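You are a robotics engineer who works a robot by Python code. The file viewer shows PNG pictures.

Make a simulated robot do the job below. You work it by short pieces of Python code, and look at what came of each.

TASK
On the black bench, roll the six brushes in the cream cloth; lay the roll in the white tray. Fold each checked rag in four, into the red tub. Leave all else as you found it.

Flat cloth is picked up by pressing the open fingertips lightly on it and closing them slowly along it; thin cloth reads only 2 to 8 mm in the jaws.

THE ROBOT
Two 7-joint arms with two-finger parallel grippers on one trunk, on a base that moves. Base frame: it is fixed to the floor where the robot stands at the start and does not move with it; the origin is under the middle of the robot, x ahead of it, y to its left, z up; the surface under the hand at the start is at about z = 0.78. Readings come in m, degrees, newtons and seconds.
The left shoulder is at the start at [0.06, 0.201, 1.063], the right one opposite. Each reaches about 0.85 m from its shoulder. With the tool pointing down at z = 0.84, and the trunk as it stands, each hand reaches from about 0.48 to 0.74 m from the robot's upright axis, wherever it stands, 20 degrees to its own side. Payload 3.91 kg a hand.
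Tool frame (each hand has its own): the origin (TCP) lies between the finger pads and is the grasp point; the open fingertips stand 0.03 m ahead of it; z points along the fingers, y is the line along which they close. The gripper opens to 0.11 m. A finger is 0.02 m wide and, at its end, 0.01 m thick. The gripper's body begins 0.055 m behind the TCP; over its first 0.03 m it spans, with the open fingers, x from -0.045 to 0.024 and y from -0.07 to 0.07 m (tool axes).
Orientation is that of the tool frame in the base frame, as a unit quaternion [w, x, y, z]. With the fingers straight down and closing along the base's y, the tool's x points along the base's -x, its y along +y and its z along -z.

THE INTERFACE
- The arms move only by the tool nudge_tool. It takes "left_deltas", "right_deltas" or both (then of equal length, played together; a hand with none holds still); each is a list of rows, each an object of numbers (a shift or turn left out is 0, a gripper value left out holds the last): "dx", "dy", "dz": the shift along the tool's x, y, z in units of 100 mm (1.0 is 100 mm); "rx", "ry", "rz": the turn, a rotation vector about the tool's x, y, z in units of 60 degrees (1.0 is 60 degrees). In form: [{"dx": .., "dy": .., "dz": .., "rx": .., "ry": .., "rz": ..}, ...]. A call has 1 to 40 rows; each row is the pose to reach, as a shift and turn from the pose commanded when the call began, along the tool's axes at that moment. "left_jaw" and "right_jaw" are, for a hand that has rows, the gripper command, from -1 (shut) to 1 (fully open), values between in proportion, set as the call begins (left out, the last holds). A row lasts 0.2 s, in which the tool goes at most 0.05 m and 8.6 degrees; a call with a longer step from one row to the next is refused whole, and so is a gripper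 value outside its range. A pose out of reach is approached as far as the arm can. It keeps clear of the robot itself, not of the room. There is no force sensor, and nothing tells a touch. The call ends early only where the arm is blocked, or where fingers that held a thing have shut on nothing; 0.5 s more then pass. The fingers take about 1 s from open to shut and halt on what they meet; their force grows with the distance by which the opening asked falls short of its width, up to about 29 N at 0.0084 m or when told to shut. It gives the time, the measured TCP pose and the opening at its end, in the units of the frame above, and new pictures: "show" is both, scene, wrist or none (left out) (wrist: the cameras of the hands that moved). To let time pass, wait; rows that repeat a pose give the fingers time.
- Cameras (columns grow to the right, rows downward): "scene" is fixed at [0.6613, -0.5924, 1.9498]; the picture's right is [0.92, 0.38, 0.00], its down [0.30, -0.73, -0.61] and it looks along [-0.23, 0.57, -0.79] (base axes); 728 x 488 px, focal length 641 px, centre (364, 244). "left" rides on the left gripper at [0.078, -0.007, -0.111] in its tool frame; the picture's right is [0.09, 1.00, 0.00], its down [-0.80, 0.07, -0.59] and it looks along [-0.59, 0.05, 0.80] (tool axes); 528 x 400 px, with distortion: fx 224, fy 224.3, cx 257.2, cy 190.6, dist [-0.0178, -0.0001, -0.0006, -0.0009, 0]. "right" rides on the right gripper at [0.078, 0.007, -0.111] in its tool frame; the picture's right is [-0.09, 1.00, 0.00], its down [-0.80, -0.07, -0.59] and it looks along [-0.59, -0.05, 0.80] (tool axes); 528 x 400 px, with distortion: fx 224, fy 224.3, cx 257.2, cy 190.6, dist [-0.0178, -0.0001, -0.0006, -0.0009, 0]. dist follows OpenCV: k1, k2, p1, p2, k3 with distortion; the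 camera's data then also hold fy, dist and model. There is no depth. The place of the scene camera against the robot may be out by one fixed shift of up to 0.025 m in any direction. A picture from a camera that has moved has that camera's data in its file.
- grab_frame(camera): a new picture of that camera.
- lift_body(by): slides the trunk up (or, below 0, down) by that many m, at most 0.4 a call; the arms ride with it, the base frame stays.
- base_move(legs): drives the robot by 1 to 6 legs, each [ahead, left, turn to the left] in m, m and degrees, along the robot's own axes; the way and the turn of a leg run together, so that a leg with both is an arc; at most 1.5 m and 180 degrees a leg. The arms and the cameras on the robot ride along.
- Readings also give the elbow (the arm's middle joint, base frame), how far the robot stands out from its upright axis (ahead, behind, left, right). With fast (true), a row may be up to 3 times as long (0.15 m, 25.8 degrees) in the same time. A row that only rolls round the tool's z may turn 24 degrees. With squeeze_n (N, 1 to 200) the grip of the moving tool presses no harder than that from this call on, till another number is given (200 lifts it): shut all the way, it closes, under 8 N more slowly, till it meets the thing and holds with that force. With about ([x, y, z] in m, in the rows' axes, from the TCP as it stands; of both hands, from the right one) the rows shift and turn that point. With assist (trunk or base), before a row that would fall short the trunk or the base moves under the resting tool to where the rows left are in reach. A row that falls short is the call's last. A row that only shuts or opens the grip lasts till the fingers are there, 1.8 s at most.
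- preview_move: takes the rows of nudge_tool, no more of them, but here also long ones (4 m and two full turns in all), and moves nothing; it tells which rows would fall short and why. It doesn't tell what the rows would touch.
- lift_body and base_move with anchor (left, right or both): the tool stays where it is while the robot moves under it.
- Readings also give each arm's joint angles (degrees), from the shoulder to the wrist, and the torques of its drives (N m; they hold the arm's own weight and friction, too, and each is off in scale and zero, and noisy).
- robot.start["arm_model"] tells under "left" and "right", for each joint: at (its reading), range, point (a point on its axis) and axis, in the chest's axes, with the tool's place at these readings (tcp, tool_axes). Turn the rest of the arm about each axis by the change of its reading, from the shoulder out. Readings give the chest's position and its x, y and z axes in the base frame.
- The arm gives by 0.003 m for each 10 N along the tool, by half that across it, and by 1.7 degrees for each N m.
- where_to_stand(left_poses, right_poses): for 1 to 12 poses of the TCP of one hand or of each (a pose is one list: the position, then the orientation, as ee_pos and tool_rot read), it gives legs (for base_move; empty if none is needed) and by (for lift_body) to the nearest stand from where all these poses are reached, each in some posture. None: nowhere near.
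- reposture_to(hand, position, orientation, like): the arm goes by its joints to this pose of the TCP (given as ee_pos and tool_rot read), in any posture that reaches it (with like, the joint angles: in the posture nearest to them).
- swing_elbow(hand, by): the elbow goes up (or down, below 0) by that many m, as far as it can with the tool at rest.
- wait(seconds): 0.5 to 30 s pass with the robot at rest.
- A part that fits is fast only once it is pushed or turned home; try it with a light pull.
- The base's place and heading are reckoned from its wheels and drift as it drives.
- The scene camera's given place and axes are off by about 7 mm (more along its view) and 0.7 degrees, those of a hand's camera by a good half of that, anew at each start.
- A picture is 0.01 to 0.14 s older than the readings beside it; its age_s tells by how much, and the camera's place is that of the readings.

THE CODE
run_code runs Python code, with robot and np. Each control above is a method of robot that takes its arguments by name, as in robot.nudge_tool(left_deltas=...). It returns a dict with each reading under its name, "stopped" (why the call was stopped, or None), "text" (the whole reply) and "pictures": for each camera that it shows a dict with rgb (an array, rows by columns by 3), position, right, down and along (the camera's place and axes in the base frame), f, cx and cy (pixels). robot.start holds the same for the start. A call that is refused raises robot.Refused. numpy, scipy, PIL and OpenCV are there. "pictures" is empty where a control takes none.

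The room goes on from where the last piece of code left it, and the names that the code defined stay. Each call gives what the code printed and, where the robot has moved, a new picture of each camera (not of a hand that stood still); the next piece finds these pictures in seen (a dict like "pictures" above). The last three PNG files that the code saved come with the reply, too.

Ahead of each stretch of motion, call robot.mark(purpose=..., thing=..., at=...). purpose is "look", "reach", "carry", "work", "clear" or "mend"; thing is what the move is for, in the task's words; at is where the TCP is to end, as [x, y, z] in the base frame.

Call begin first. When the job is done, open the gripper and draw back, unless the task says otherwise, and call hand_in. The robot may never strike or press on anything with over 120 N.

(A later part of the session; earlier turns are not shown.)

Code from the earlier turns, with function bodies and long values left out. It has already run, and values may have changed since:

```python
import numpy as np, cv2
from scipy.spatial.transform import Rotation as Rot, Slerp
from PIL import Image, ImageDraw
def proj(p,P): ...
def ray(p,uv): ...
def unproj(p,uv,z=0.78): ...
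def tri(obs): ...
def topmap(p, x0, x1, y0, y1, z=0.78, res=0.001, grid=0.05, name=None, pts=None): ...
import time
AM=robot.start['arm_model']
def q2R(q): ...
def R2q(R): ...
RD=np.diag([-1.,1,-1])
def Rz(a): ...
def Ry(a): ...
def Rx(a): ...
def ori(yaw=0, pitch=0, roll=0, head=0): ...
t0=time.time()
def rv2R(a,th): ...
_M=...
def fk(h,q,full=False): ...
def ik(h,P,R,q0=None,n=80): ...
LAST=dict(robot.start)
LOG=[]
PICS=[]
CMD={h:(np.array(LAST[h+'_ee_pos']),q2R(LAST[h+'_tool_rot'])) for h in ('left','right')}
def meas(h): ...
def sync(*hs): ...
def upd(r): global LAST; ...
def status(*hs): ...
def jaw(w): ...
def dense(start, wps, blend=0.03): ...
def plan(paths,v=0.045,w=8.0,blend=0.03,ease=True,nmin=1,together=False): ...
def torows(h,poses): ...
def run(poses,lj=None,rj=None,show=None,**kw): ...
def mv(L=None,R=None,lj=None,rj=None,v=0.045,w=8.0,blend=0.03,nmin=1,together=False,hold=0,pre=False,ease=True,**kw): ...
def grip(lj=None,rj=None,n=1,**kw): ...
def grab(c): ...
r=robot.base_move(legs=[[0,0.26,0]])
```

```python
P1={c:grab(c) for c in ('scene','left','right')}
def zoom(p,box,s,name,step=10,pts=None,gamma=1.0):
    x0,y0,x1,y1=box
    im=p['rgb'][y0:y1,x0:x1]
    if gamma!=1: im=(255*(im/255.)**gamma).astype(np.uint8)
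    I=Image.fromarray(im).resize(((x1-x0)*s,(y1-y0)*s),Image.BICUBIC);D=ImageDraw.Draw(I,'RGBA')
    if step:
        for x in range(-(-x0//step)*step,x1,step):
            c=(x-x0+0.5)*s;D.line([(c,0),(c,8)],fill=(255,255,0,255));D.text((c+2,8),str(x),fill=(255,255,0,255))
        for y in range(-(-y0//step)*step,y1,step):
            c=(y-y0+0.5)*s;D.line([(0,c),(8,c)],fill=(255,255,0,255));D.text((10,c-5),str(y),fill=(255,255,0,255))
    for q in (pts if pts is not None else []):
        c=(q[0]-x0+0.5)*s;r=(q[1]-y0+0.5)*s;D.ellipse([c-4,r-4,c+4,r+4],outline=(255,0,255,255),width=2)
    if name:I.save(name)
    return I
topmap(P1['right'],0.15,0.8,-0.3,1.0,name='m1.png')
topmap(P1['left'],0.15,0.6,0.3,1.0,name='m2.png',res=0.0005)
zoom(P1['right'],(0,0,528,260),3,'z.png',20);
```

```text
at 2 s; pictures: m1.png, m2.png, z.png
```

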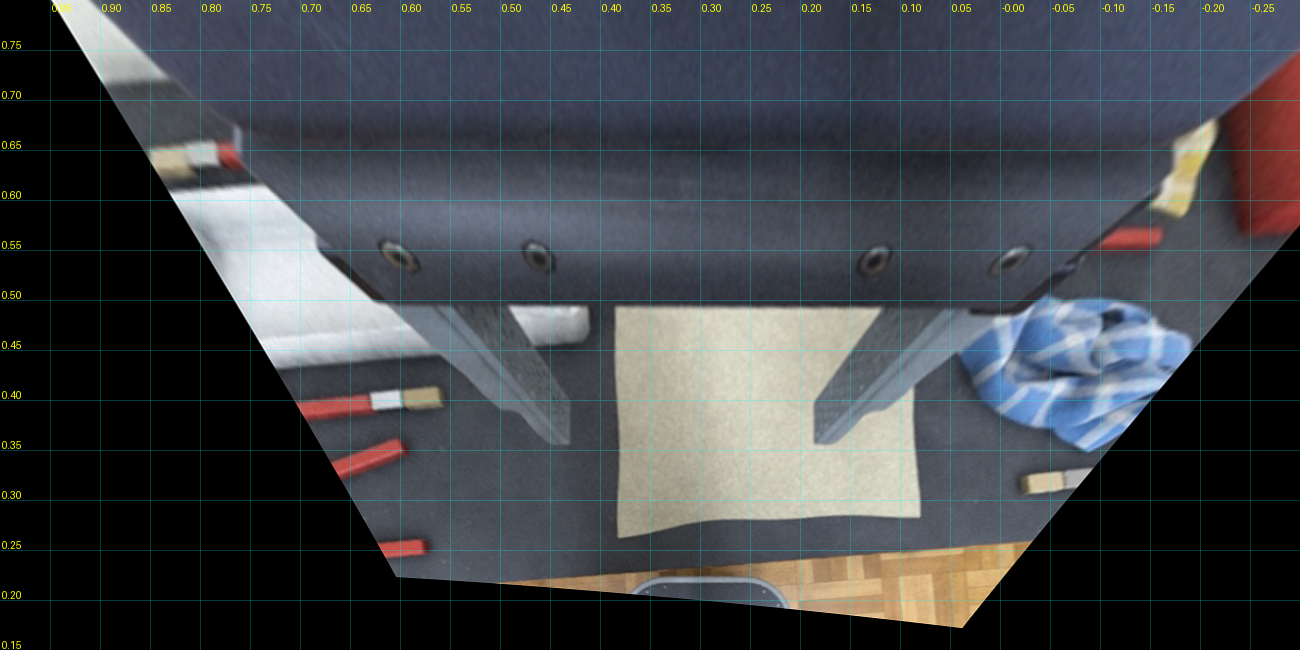

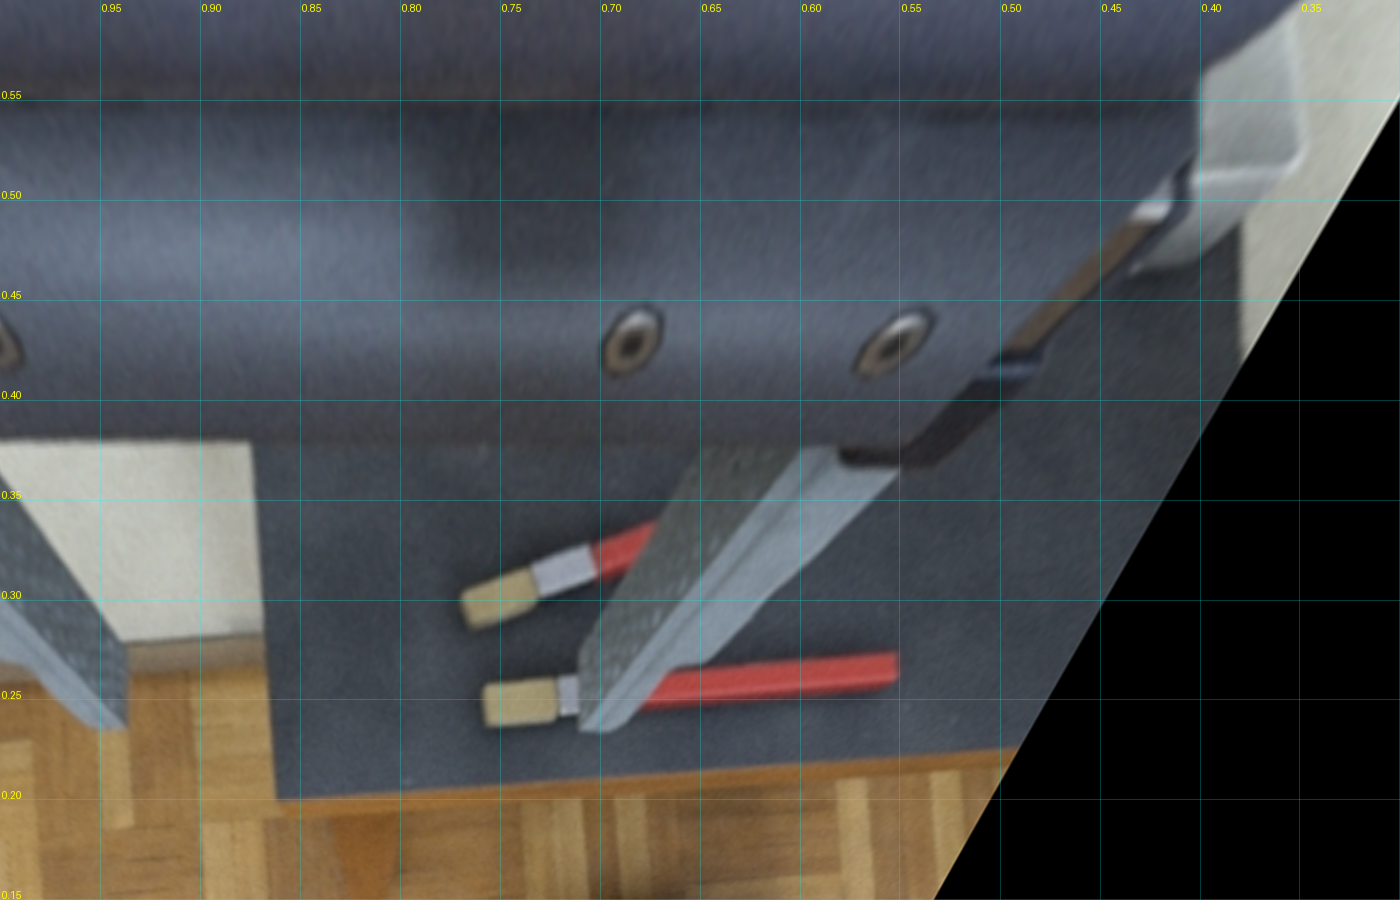

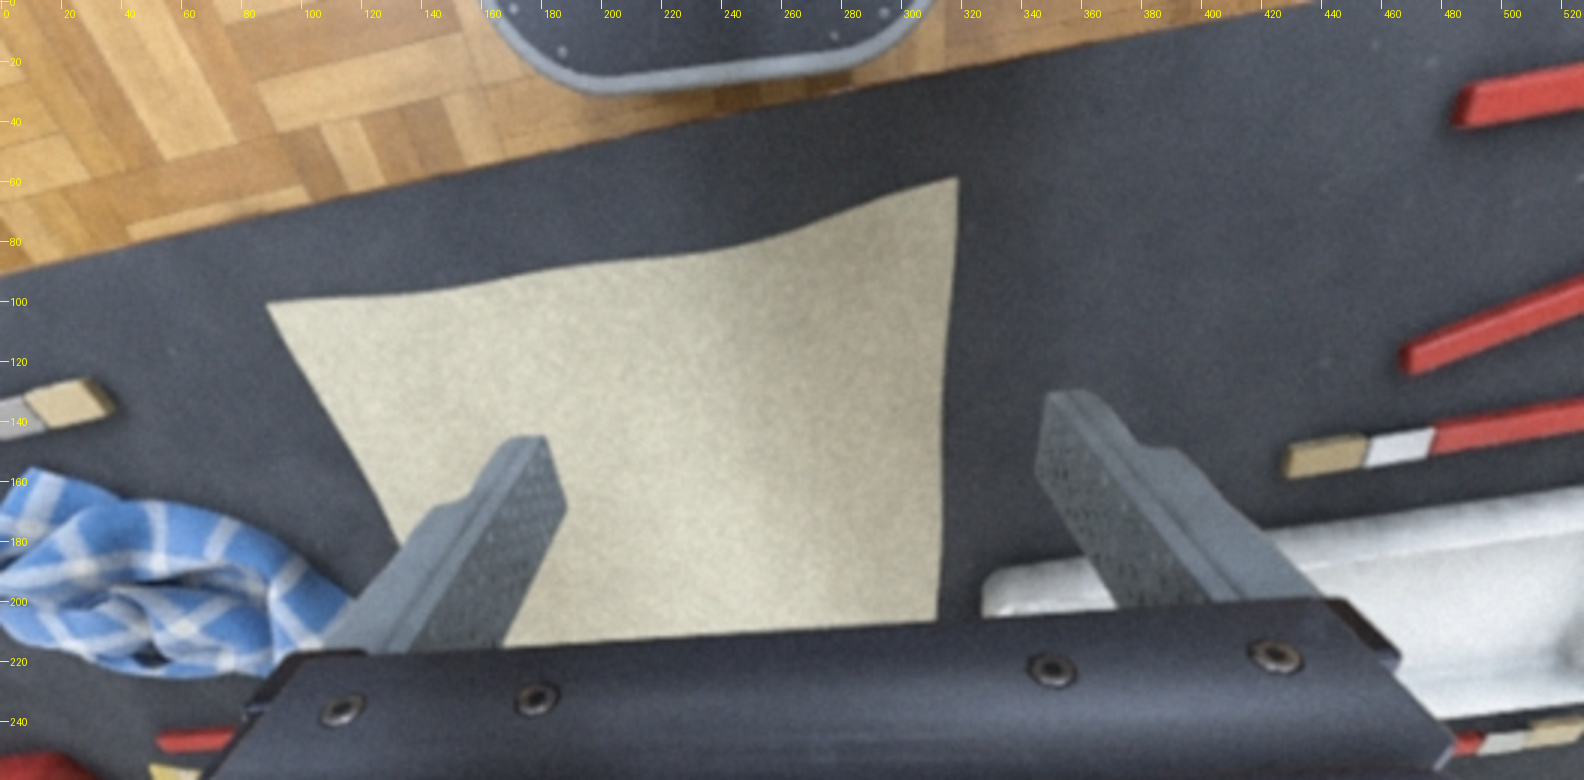

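```python
ims=[]
for h in ('right','left'):
    p=P1[h];t,R=p['tool']
    pts=[proj(p,t+R@np.array([x,y,0.03])) for y in (-0.055,0.055,-0.065,0.065) for x in (0.01,-0.01)]
    print(h,np.round(pts,1).tolist())
    print('cam in tool',R.T@(p['position']-t),R.T@p['right'],R.T@p['down'],R.T@p['along'])
    zoom(p,(120,120,400,230),6,'z_%s.png'%h,10,pts)
```

```text
right [[177.1, 155.4], [184.9, 179.1], [335.5, 142.9], [332.3, 168.2], [163.3, 156.6], [172.1, 180.1], [350.4, 141.8], [346.0, 167.2]]
cam in tool [ 0.07849185  0.00716232 -0.1112334 ] [-0.08572931  0.99634089 -0.00173128] [-0.80135226 -0.0699428  -0.59418588] [-0.5920442  -0.04952548  0.80446119]
left [[176.4, 142.6], [179.8, 167.9], [334.3, 155.2], [326.7, 178.8], [161.5, 141.4], [166.0, 166.9], [348.0, 156.3], [339.4, 179.7]]
cam in tool [ 0.07869126 -0.00591962 -0.11192097] [ 0.08717691  0.99619843 -0.00101742] [-0.80160419  0.06954266 -0.59387809] [-0.59161532  0.05256659  0.80452135]
at 2 s; pictures: z_right.png, z_left.png
```

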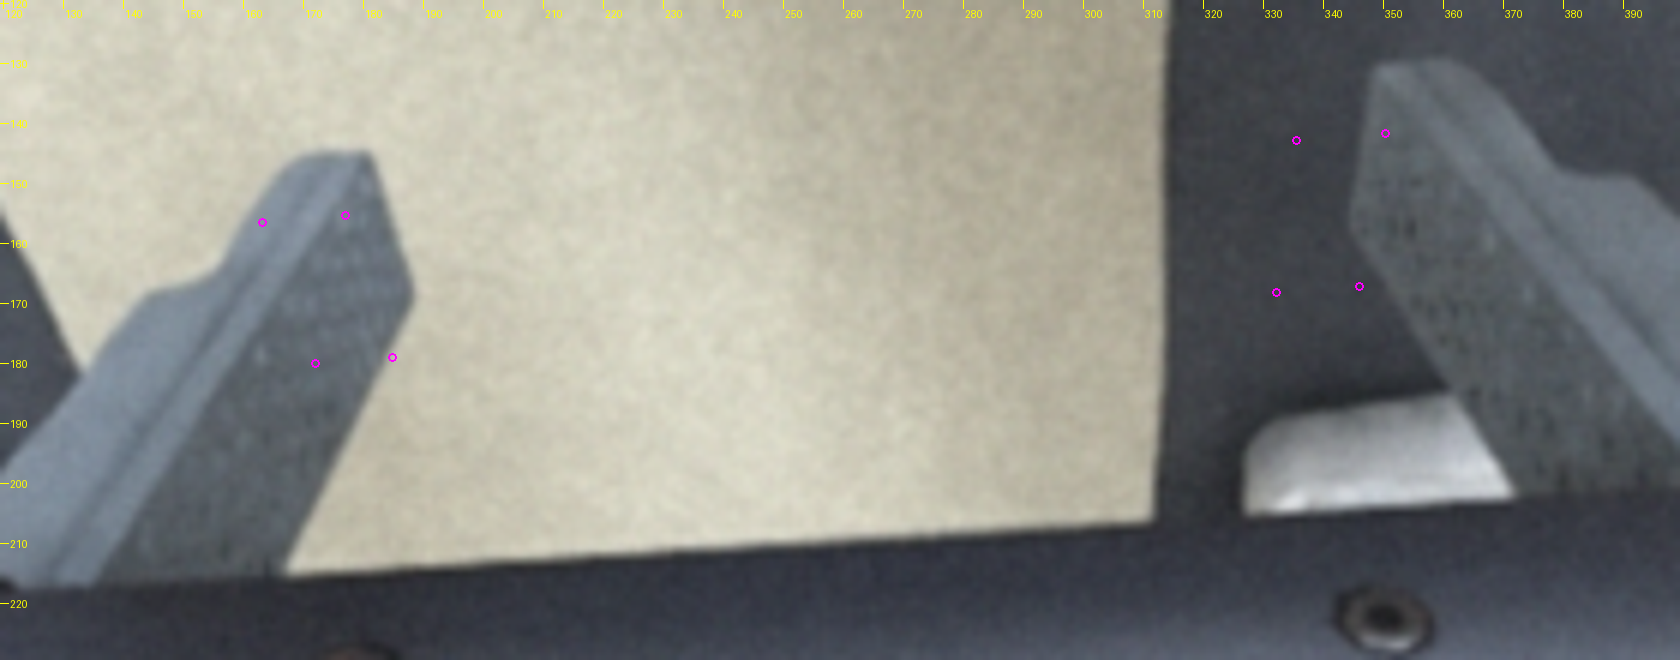

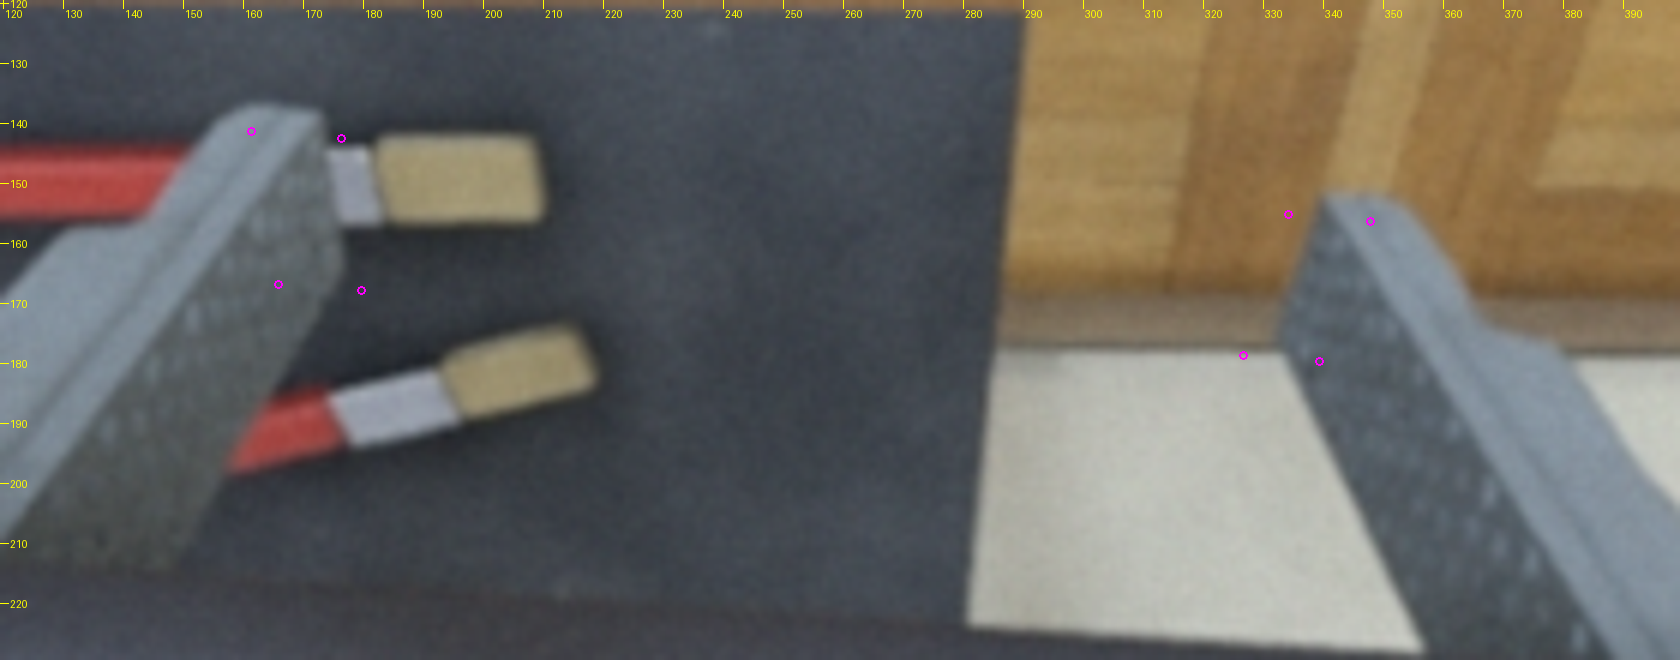

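```python
L=[([0.255,0.665,0.875],ori(-85))];R=[([0.325,0.05,0.96],ori(50)),([0.325,-0.12,0.885],ori(96))]
r=mv(L,R,pre=True)
if 'every row' in r['text']:
    robot.mark(purpose='reach',thing='brushes',at=[0.255,0.665,0.875])
    mv(L,R,lj=0.04,rj=0.036);status()
    P2={c:grab(c) for c in ('scene','left','right')}
```

```text
14 rows: every row is in reach
left pos [0.2545 0.6638 0.8757] err mm [-0.5 -1.2  0.7] rot err 0.5 w 0.0406 q [49.5, 12.5, 4.9, 127.9, -33.1, 29.3, -102.0] tq [-1.3, -9.12, 1.71, -4.18, 0.03, 0.03, 0.02]
right pos [ 0.3253 -0.1208  0.8843] err mm [ 0.3 -0.8 -0.7] rot err 0.3 w 0.0363 q [16.8, 18.5, -14.3, 121.8, -24.4, 32.5, -106.4] tq [-2.83, -10.04, 0.46, -3.14, -0.02, 0.01, -0.03]
t 6.1 stopped None chest [0.0012, 0.2511, 1.0628]
at 6 s; pictures: scene, right, left
```

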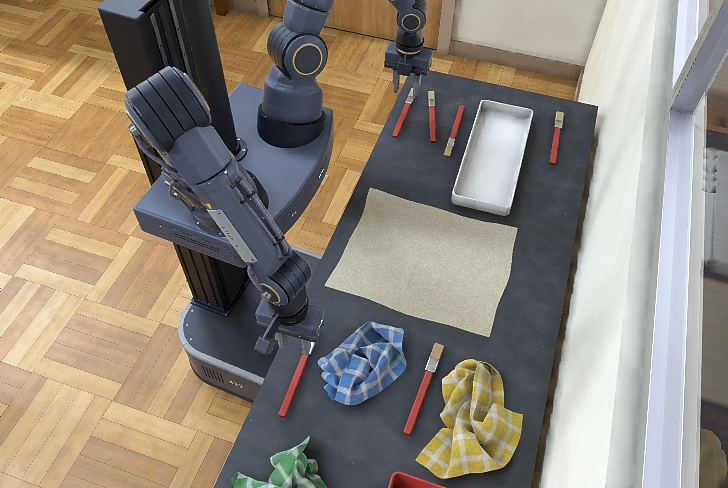

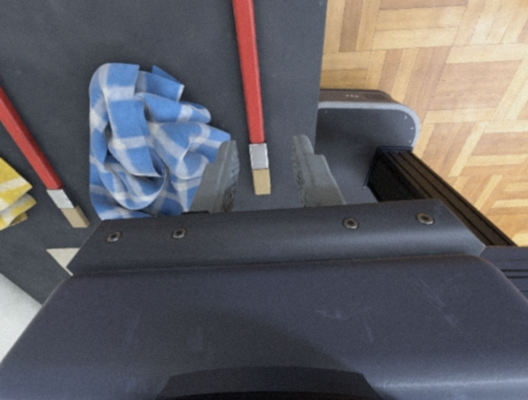

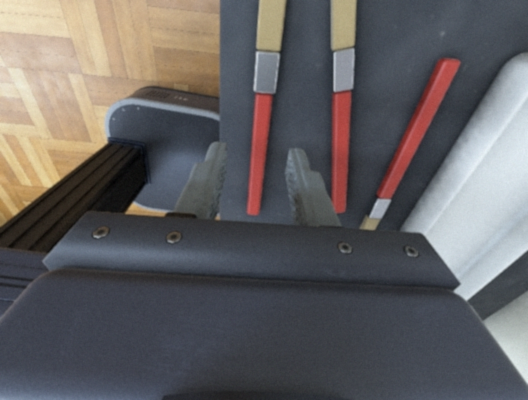

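```python
zoom(P2['left'],(200,0,480,240),5,'a.png',10)
zoom(P2['right'],(20,0,340,260),5,'b.png',10)
zoom(P2['scene'],(380,55,610,240),7,'c.png',10);
```

```text
at 6 s; pictures: a.png, b.png, c.png
```

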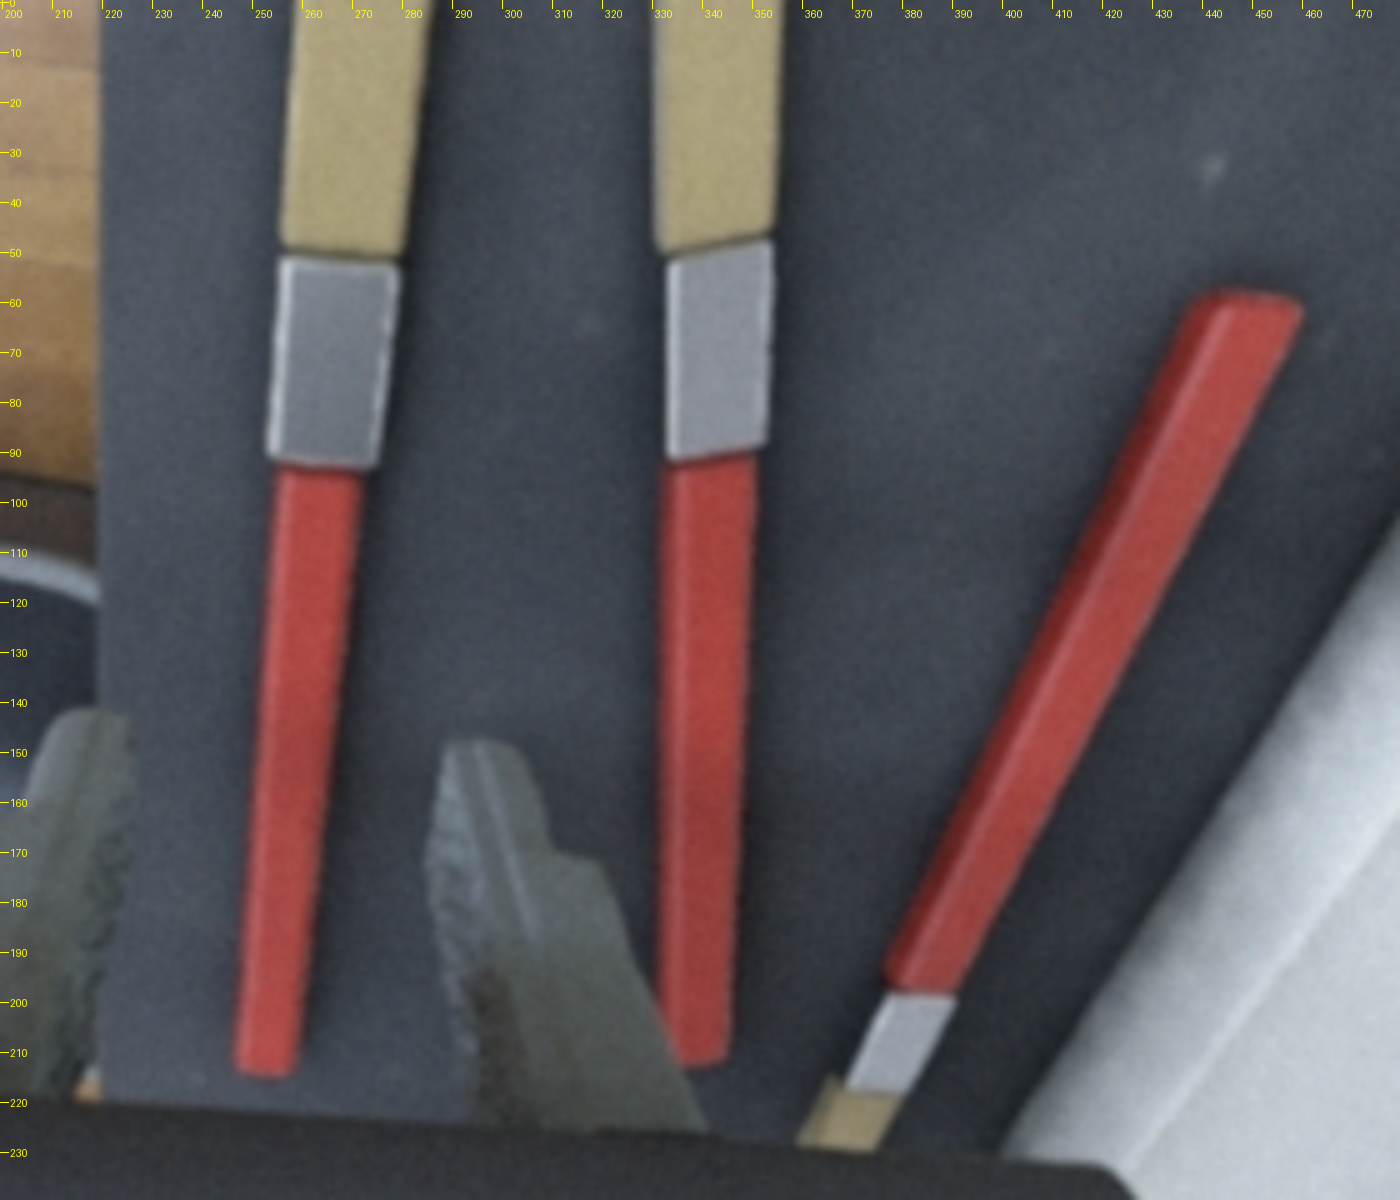

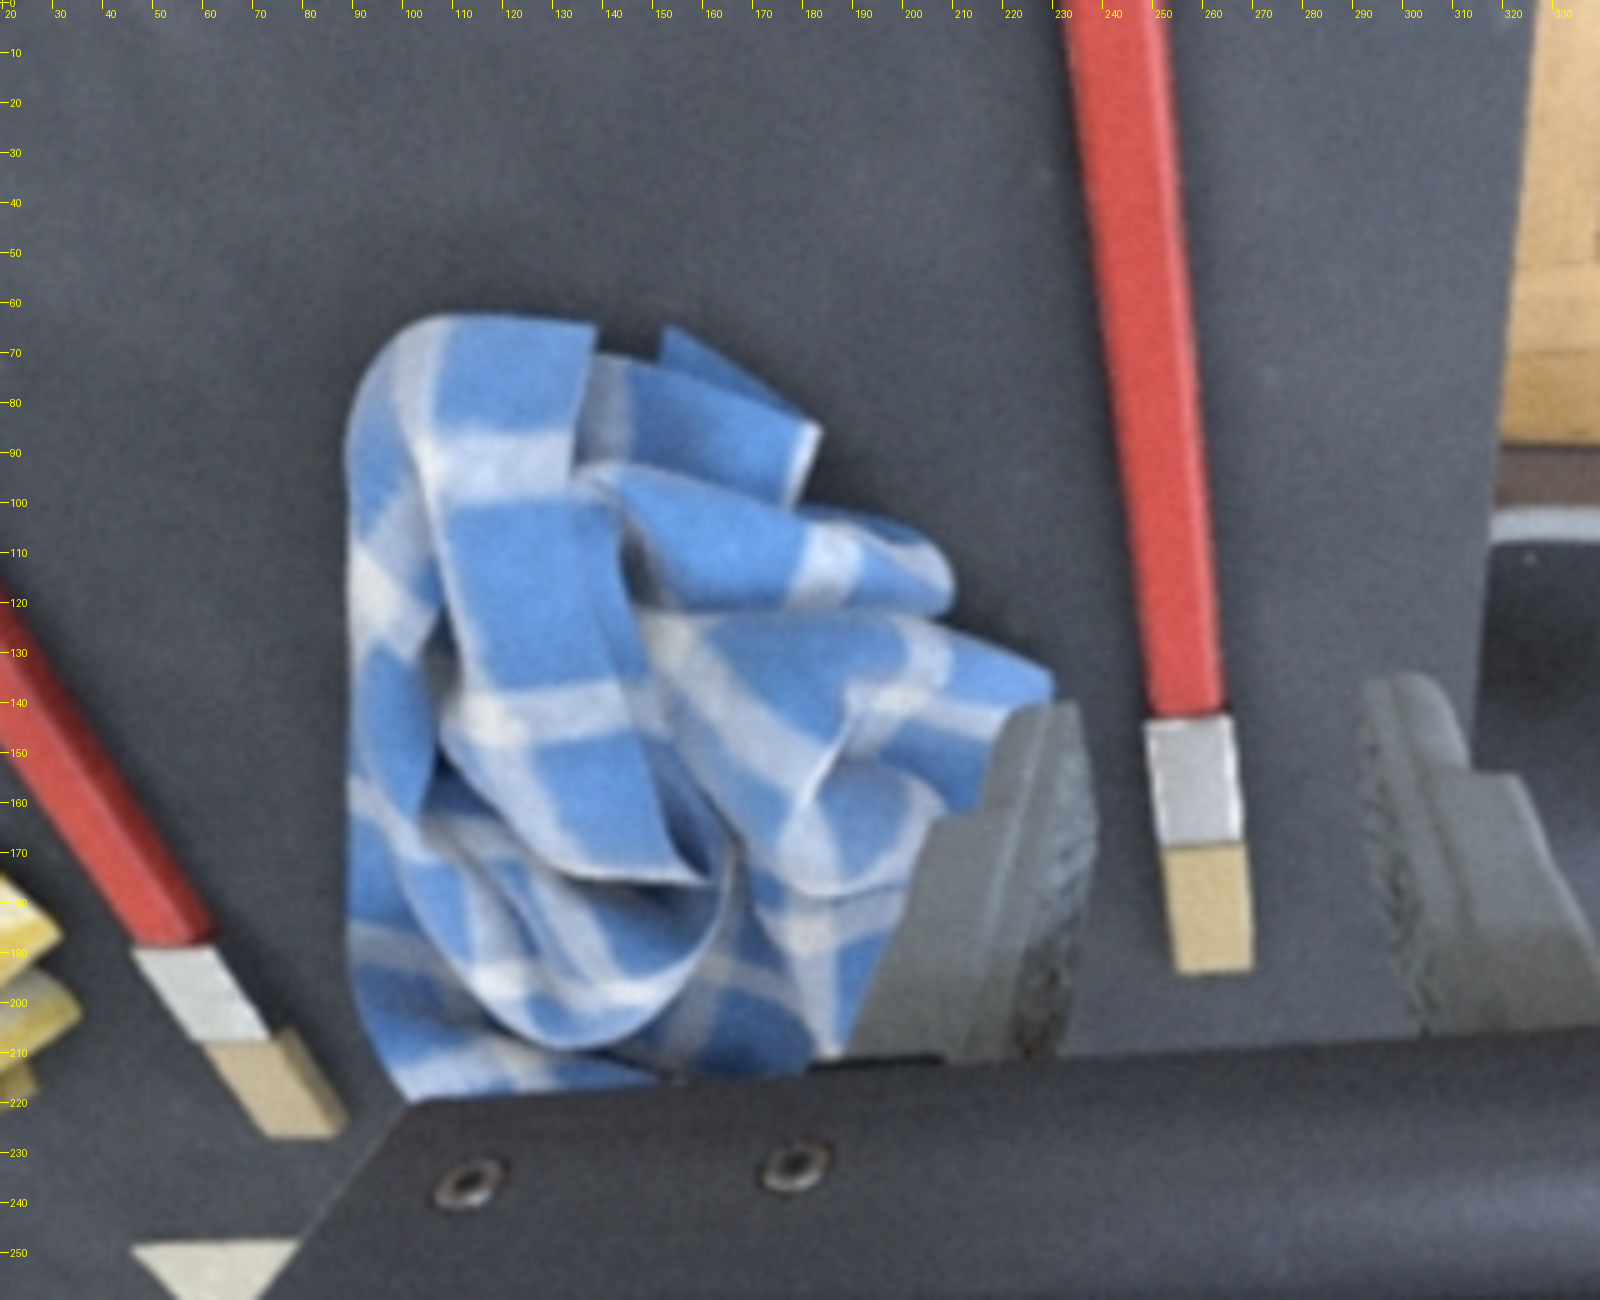

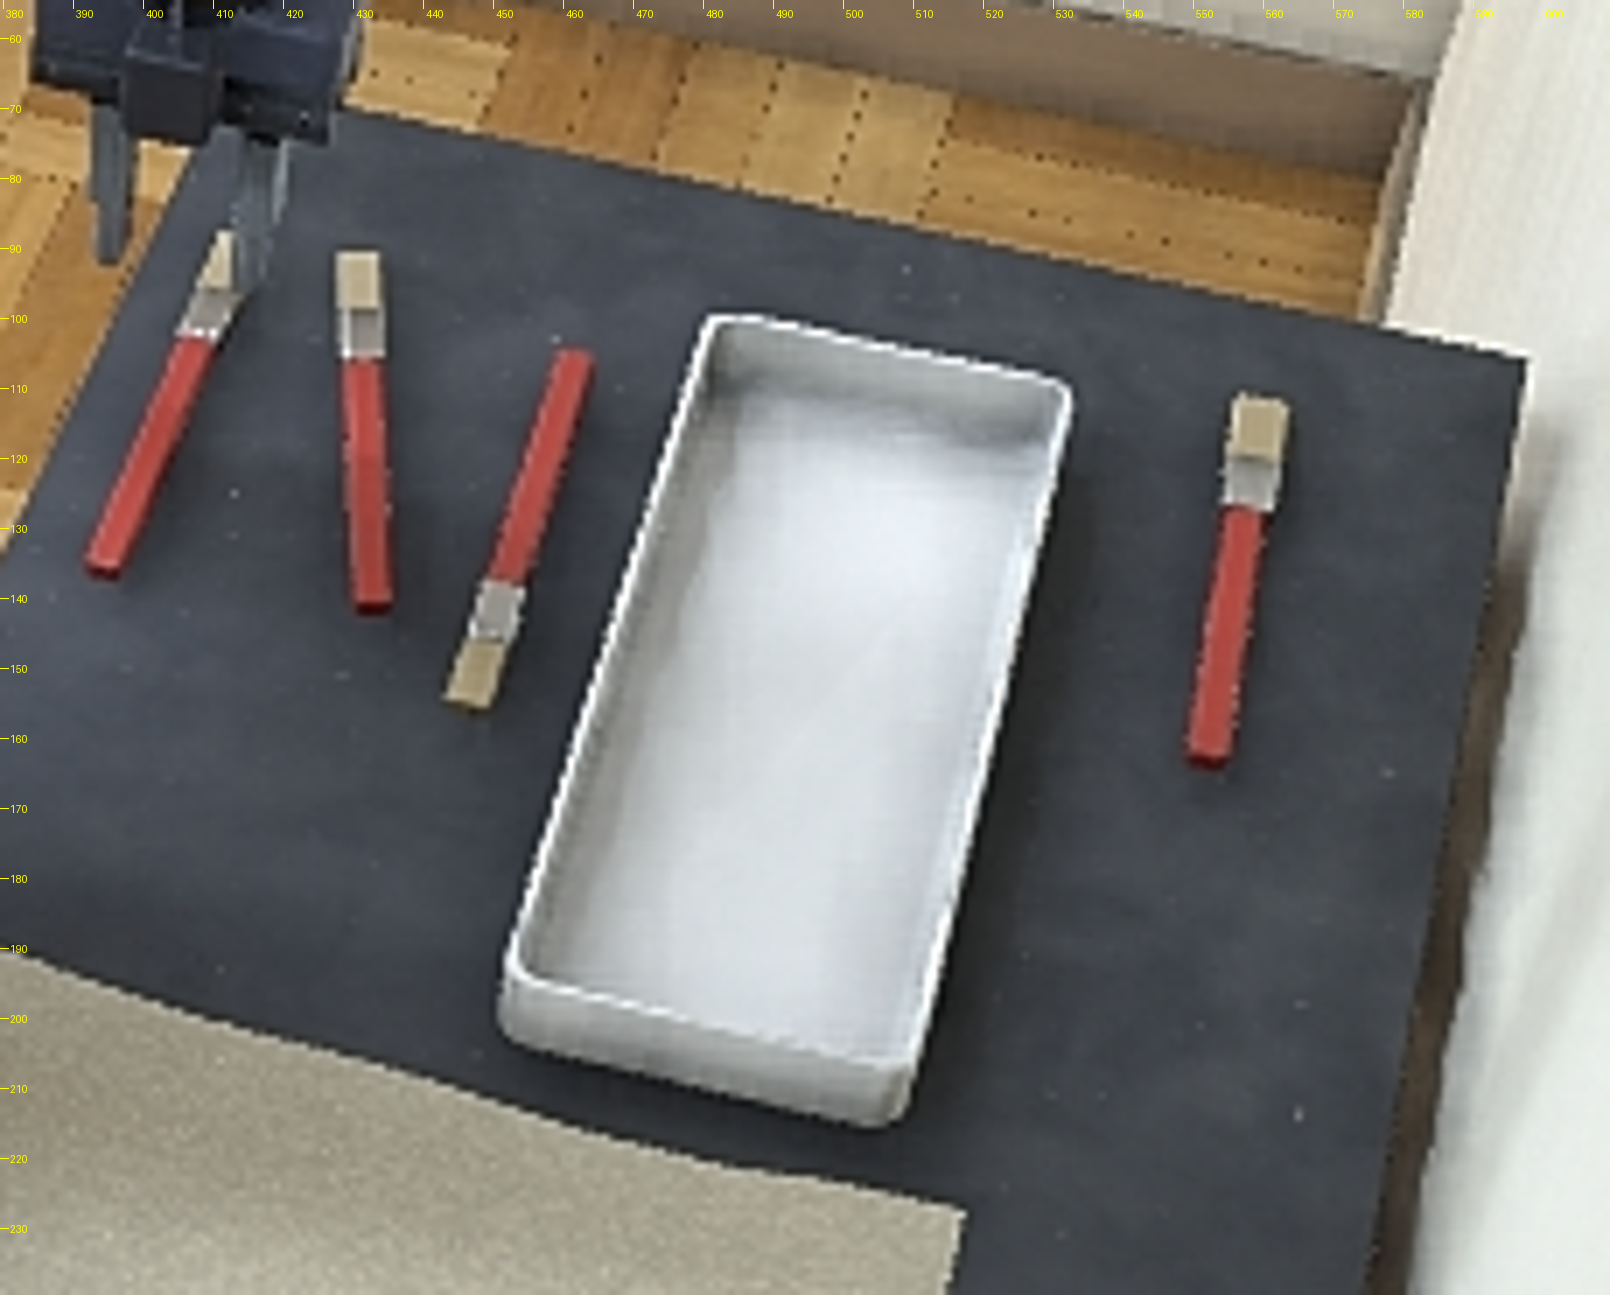

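```python
zoom(P1['scene'],(260,270,510,445),6,'a.png',10)
zoom(P1['left'],(40,100,310,220),6,'b.png',10)
zoom(P1['right'],(290,20,528,170),7,'c.png',10);
```

```text
at 6 s; pictures: a.png, b.png, c.png
```

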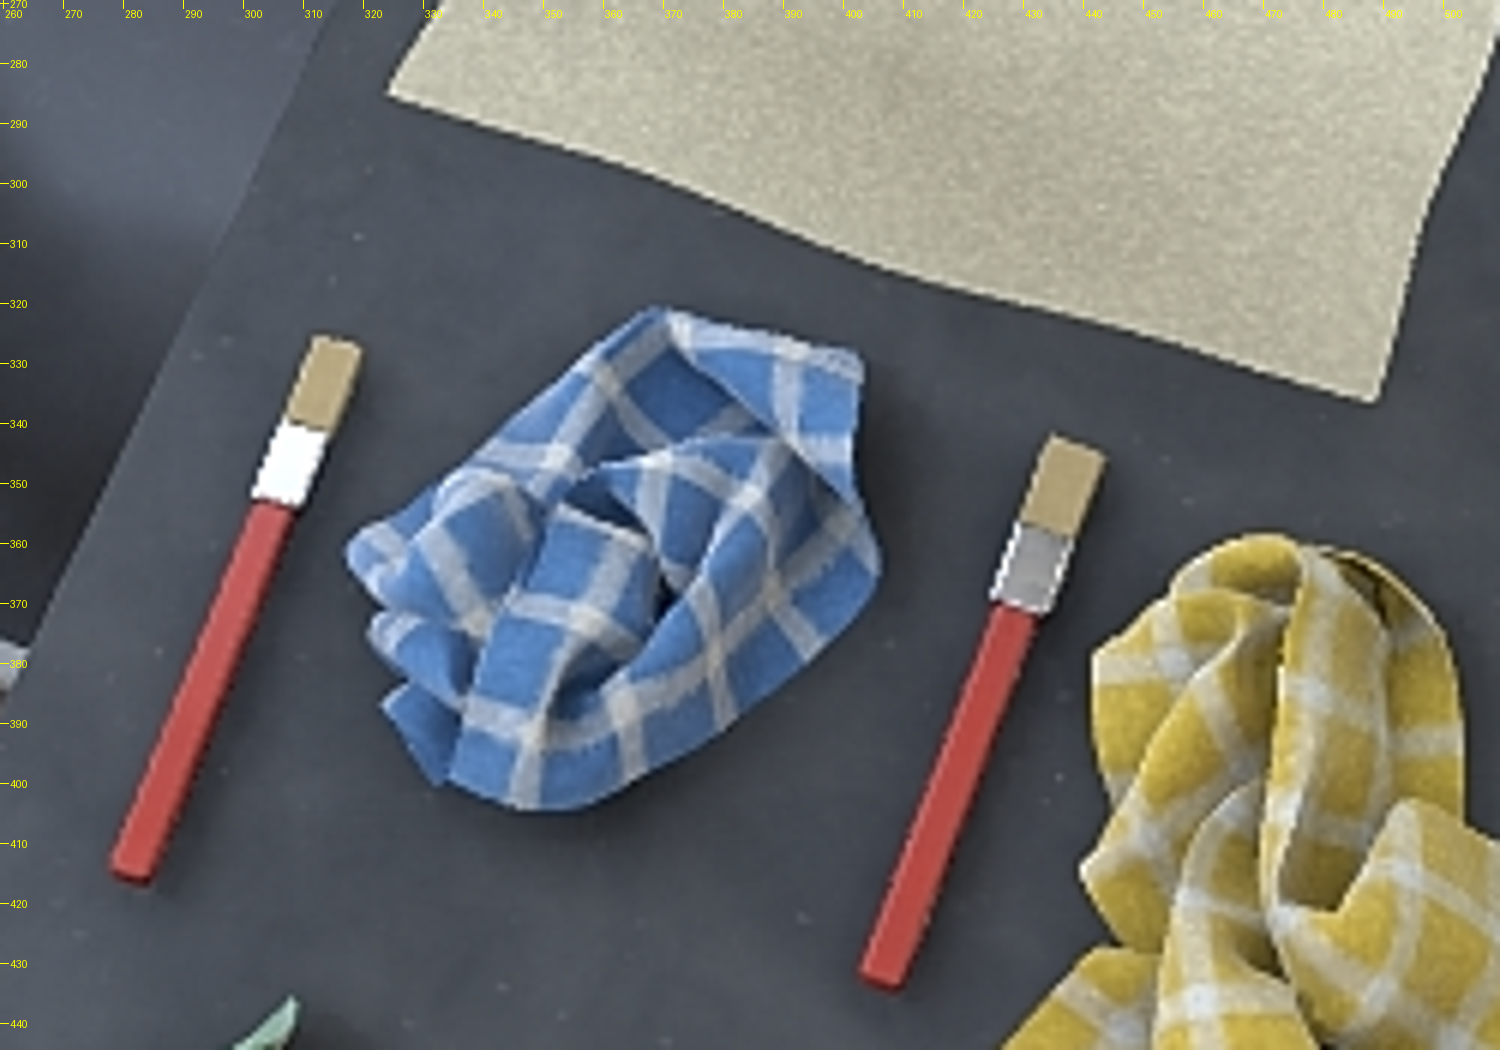

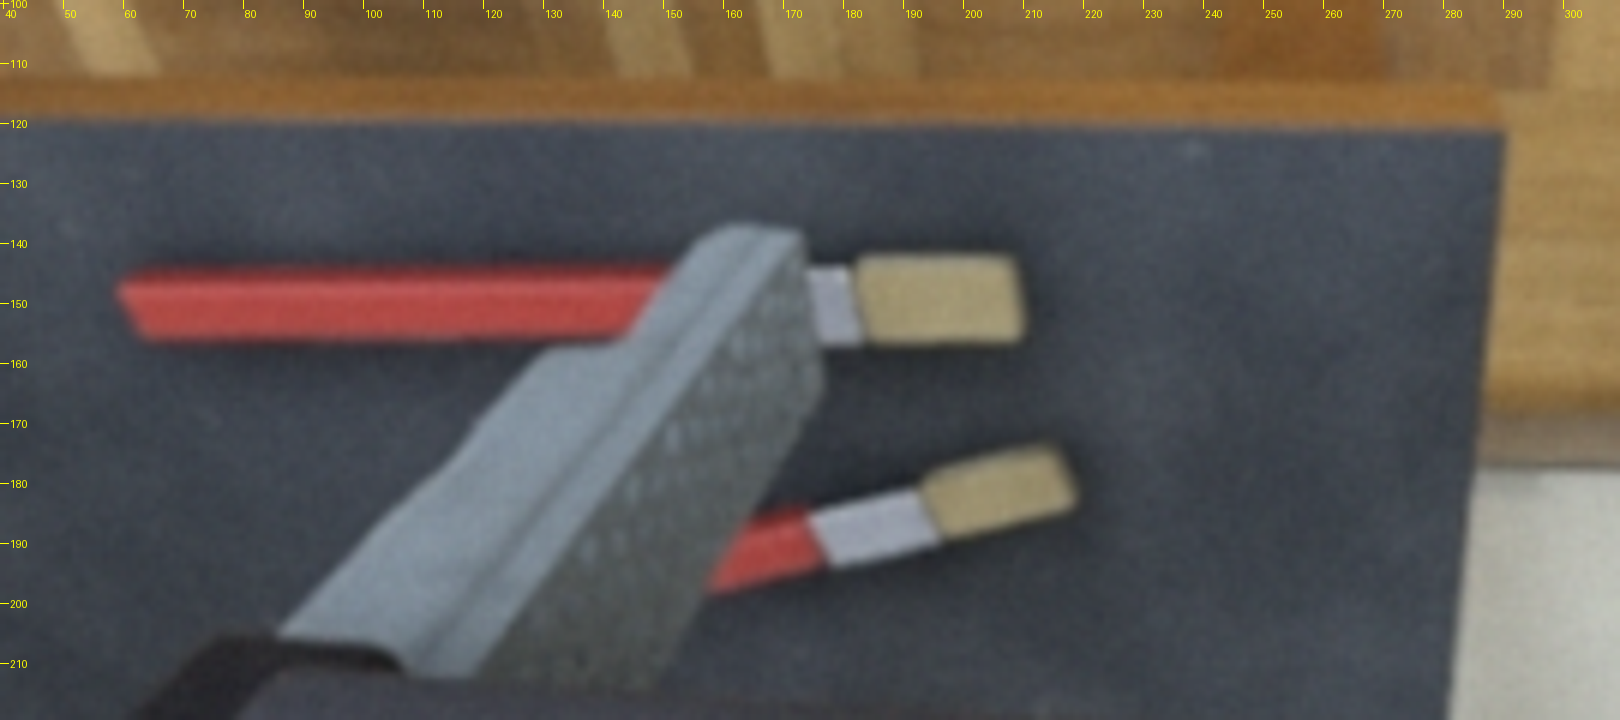

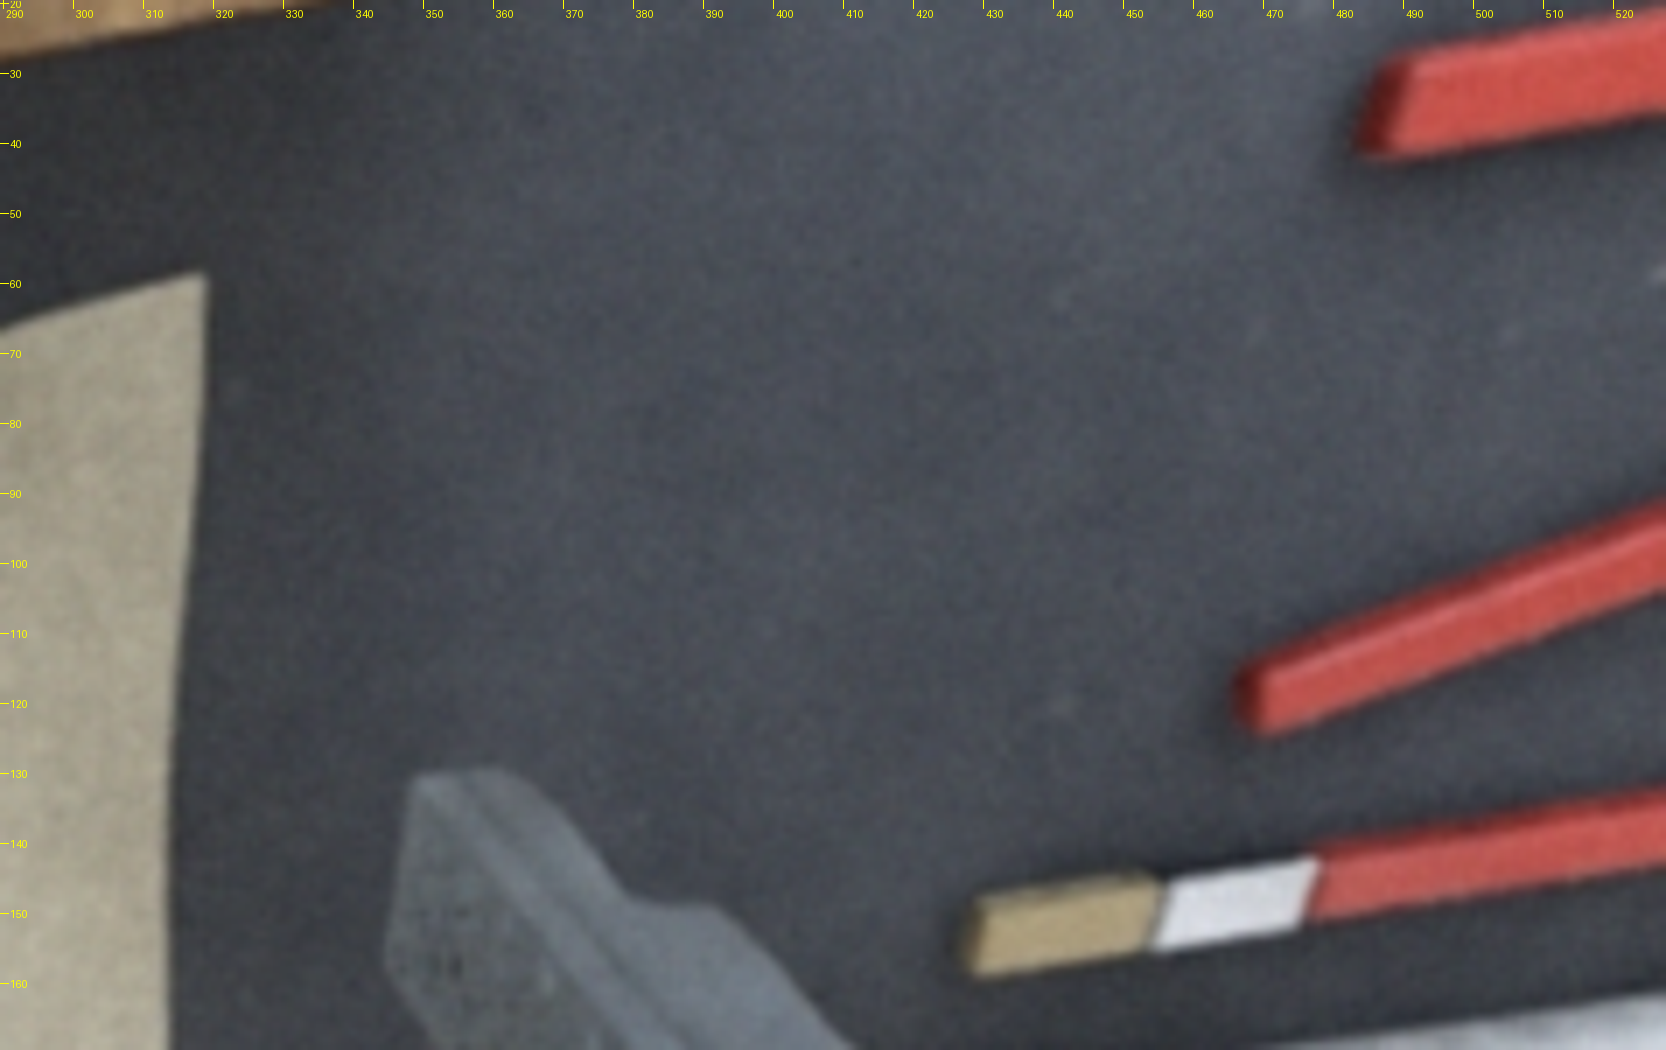

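```python
from scipy.optimize import least_squares
CAL={'scene':np.zeros(6),'left':np.zeros(6),'right':np.zeros(6)}
def cal(p,c=None):
    c=CAL[p['cam']] if c is None else c
    A=np.array([p['right'],p['down'],p['along']]).T;U,_,Vt=np.linalg.svd(A);A=U@Vt
    q=dict(p);q['position']=np.asarray(p['position'])+A@c[:3];A2=A@Rot.from_rotvec(c[3:]).as_matrix()
    q['right'],q['down'],q['along']=A2.T;return q
OBS=[(P2['left'],dict(b1fh=(263.9,92.5),b1fb=(267.7,51.1),b1e=(252.7,214.9),b2fh=(342.9,90.3),b2fb=(343.5,49.1),b2e=(339.1,212.5),b3fh=(383.9,198.5),b3fb=(374.9,217.5),b3e=(452.9,59.5),sp=(442.1,32.9))),
(P2['right'],dict(b6fh=(257.1,143.1),b6fb=(260.1,168.5),b6t=(262.5,193.9),b5fh=(54.1,189.5),b5fb=(65.7,207.5),b5t=(79.5,226.9),cfr=(45.5,249.1))),
(P2['scene'],dict(b1fh=(407.9,102.4),b1fb=(409.8,95.9),b1e=(394.2,135.8),b2fh=(431.2,105.5),b2fb=(430.8,98.8),b2e=(432.8,140.8),b3fh=(451.4,137.8),b3fb=(449.4,145.9),b3e=(461.6,104.5),b3t=(446.2,155.1),sp=(459.1,102.9),b4fh=(557.8,126.9),b4t=(559.5,111.1),b4e=(552.2,162.9),cfl=(517.5,227.6),cnr=(323.8,285.2),cfr=(489.2,336.7),b6fh=(305.7,353.2),b6fb=(310.5,340.3),b6t=(315.7,326),b6e=(281.2,415.5),b5fh=(429.5,370.7),b5fb=(433.3,357.5),b5t=(439.2,343.5),b5e=(406.3,433.7),cnl=(369.5,187.1),tnl=(411.9,66.7))),
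(P1['left'],dict(b1e=(60.8,151.5),b1fb=(182.5,150.3),b1t=(209.3,150),b2fh=(176,189.7),b2fb=(194.3,185.2),b2t=(217.2,179.2),tnl=(290.5,121.3))),
(P1['right'],dict(cnl=(319.1,58.4),b1e=(489.8,34.8),b2e=(469.8,120.6),b3fh=(476.5,146.9),b3fb=(455.4,150.4),b3t=(429.2,153.6),cnr=(88.2,100.8),b6t=(30.2,132.2),b6fb=(12.8,136.5),b5e=(52.8,246.8)))]
FT=[(P2['left'],0.0406,[(225.1,141.9),(226.5,166.5),(288.9,147.9),(284.3,171.9)]),(P2['right'],0.0363,[(234.5,140.1),(239.3,165.5),(292.5,135.5),(291.5,160.5)]),
(P1['left'],0.11,[(173.2,138),(177,164.5),(340.3,152.2),(332.5,176.7)]),(P1['right'],0.11,[(181.3,144.8),(188.7,169),(348.3,130.3),(344.3,157)])]
def BA(zprior=(0.78,0.01)):
    global ZT,PT
    names=sorted({k for p,o in OBS for k in o})
    x0=np.zeros(18+5+2*len(names));x0[18:23]=[0.78,0.011,0.03,0.01,0]
    for i,n in enumerate(names):
        p,o=[(p,o) for p,o in OBS if n in o][0];x0[23+2*i:25+2*i]=unproj(p,o[n])[:2]
    def pts(x): return {n:np.r_[x[23+2*i:25+2*i],x[18]+(x[19] if n[0]=='b' else 0.0015 if n[0]=='c' else 0)] for i,n in enumerate(names)}
    def f(x):
        C={'scene':x[:6],'left':x[6:12],'right':x[12:18]};X=pts(x);r=[]
        for p,o in OBS:
            q=cal(p,C[p['cam']]);r+=list(((proj(q,[X[n] for n in o])-np.array(list(o.values())))/(0.5 if p['cam']=='scene' else 0.8)).ravel())
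        for p,w,uv in FT:
            q=cal(p,C[p['cam']]);t,R=p['tool']
            r+=list(((proj(q,[t+R@np.array([sx*x[21],sy*(w/2+x[22]),x[20]]) for sy in(-1,1) for sx in (1,-1)])-np.array(uv))/0.8).ravel())
        r+=list(x[:3]/0.02)+list(x[3:6]/0.012)+list(x[6:9]/0.004)+list(x[9:12]/0.007)+list(x[12:15]/0.004)+list(x[15:18]/0.007)
        r+=[(x[18]-zprior[0])/zprior[1],(x[19]-0.011)/0.003,(x[20]-0.03)/0.002,(x[21]-0.01)/0.001,x[22]/0.002]
        return np.array(r)
    s=least_squares(f,x0,loss='soft_l1',x_scale=0.01);x=s.x
    CAL.update(scene=x[:6],left=x[6:12],right=x[12:18]);ZT=x[18];PT=pts(x)
    print('rms',np.sqrt(np.mean(s.fun**2)),'max',np.abs(s.fun).max())
    for k in CAL:print(k,np.round(CAL[k][:3]*1000,1),np.round(np.degrees(CAL[k][3:]),2))
    print('zt,hb,ztip,hw,dy',np.round(x[18:23],4))
    return s
s=BA()
for n in PT:print(n,np.round(PT[n],4))
print(np.round(s.fun,1))
```

```text
rms 0.6968062780551625 max 3.024543166045852
scene [ 0.  25.6  3.8] [-0.13 -0.01 -0.35]
left [0.8 2.4 4.9] [-0.05 -0.35 -0.16]
right [-3.2  3.9  4.5] [-1.18 -0.68  0.04]
zt,hb,ztip,hw,dy [0.7795 0.0098 0.0293 0.0097 0.001 ]
b1e [0.2659 0.5597 0.7894]
b1fb [0.2506 0.724  0.7894]
b1fh [0.2534 0.6949 0.7894]
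b1t [0.2475 0.7594 0.7894]
b2e [0.3644 0.5812 0.7894]
b2fb [0.306  0.7351 0.7894]
b2fh [0.3166 0.7078 0.7894]
b2t [0.2926 0.7686 0.7894]
b3e [0.3911 0.7443 0.7894]
b3fb [0.4094 0.5809 0.7894]
b3fh [0.4057 0.6096 0.7894]
b3t [0.4122 0.5444 0.7894]
b4e [0.665  0.6217 0.7894]
b4fh [0.6492 0.7583 0.7894]
b4t [0.6399 0.8219 0.7894]
b5e [ 0.5723 -0.1709  0.7894]
b5fb [ 0.5684 -0.0053  0.7894]
b5fh [ 0.5693 -0.0337  0.7894]
b5t [0.5685 0.0296 0.7894]
b6e [ 0.3457 -0.2286  0.7894]
b6fb [ 0.3272 -0.0642  0.7894]
b6fh [ 0.3307 -0.0943  0.7894]
b6t [ 0.3233 -0.0305  0.7894]
cfl [0.6374 0.3918 0.781 ]
cfr [0.6567 0.0891 0.781 ]
cnl [0.2739 0.375  0.781 ]
cnr [0.2928 0.0719 0.781 ]
sp [0.3791 0.7589 0.7795]
tnl [0.2047 0.8605 0.7795]
[ 0.2 -0.2 -0.2 -0.1  0.2 -0.3 -0.2  0.1 -0.1  0.1  0.1 -0.   0.1  0.1
 -0.1  0.3 -0.2 -0.2  0.2 -0.  -0.2  0.1 -0.1  0.6  0.6 -0.4 -0.9 -0.1
  0.9  0.1  0.1 -0.   0.1 -0.5 -0.4  0.5  1.2  0.1 -0.5 -0.5  0.2  0.6
  0.3 -0.2 -0.1 -0.4  0.3  0.2  0.1 -0.9  0.5  0.4 -0.5 -0.1 -0.6  0.5
 -0.   0.  -0.   0.  -0.   0.  -0.  -0.   0.1  0.2  0.1 -0.2 -0.2 -0.
  0.1 -0.1  0.6  0.3  0.   0.  -0.5 -1.   0.5  0.8  0.1  0.1 -0.4  0.
 -0.   0.2 -0.5 -0.9 -0.3 -0.1 -0.2 -0.3  0.   0.   0.7  0.   0.2 -0.
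  0.  -0.  -0.2  0.4  0.1 -0.  -0.   0.3 -0.2 -0.   0.1 -0.4 -0.1  0.1
  0.1  0.6  0.1 -0.1  0.4 -0.3 -1.2  0.4  0.4  1.   3.   1.2  1.   1.9
  2.1  0.4  2.   1.   0.7 -0.8 -0.  -1.2  0.  -1.2  1.3 -0.2 -1.  -0.3
 -1.1 -1.2 -1.9 -1.  -2.1 -1.5 -0.9  0.4 -0.2  0.5 -0.4  1.  -0.6  0.5
  0.   1.3  0.2 -0.2 -0.  -0.5  0.2  0.6  1.2 -0.1 -0.9 -0.4 -0.8  1.
  1.1 -2.9 -1.7  0.1 -0.  -0.4 -0.4 -0.3  0.5]
at 6 s; pictures: none, as the robot has not moved
```

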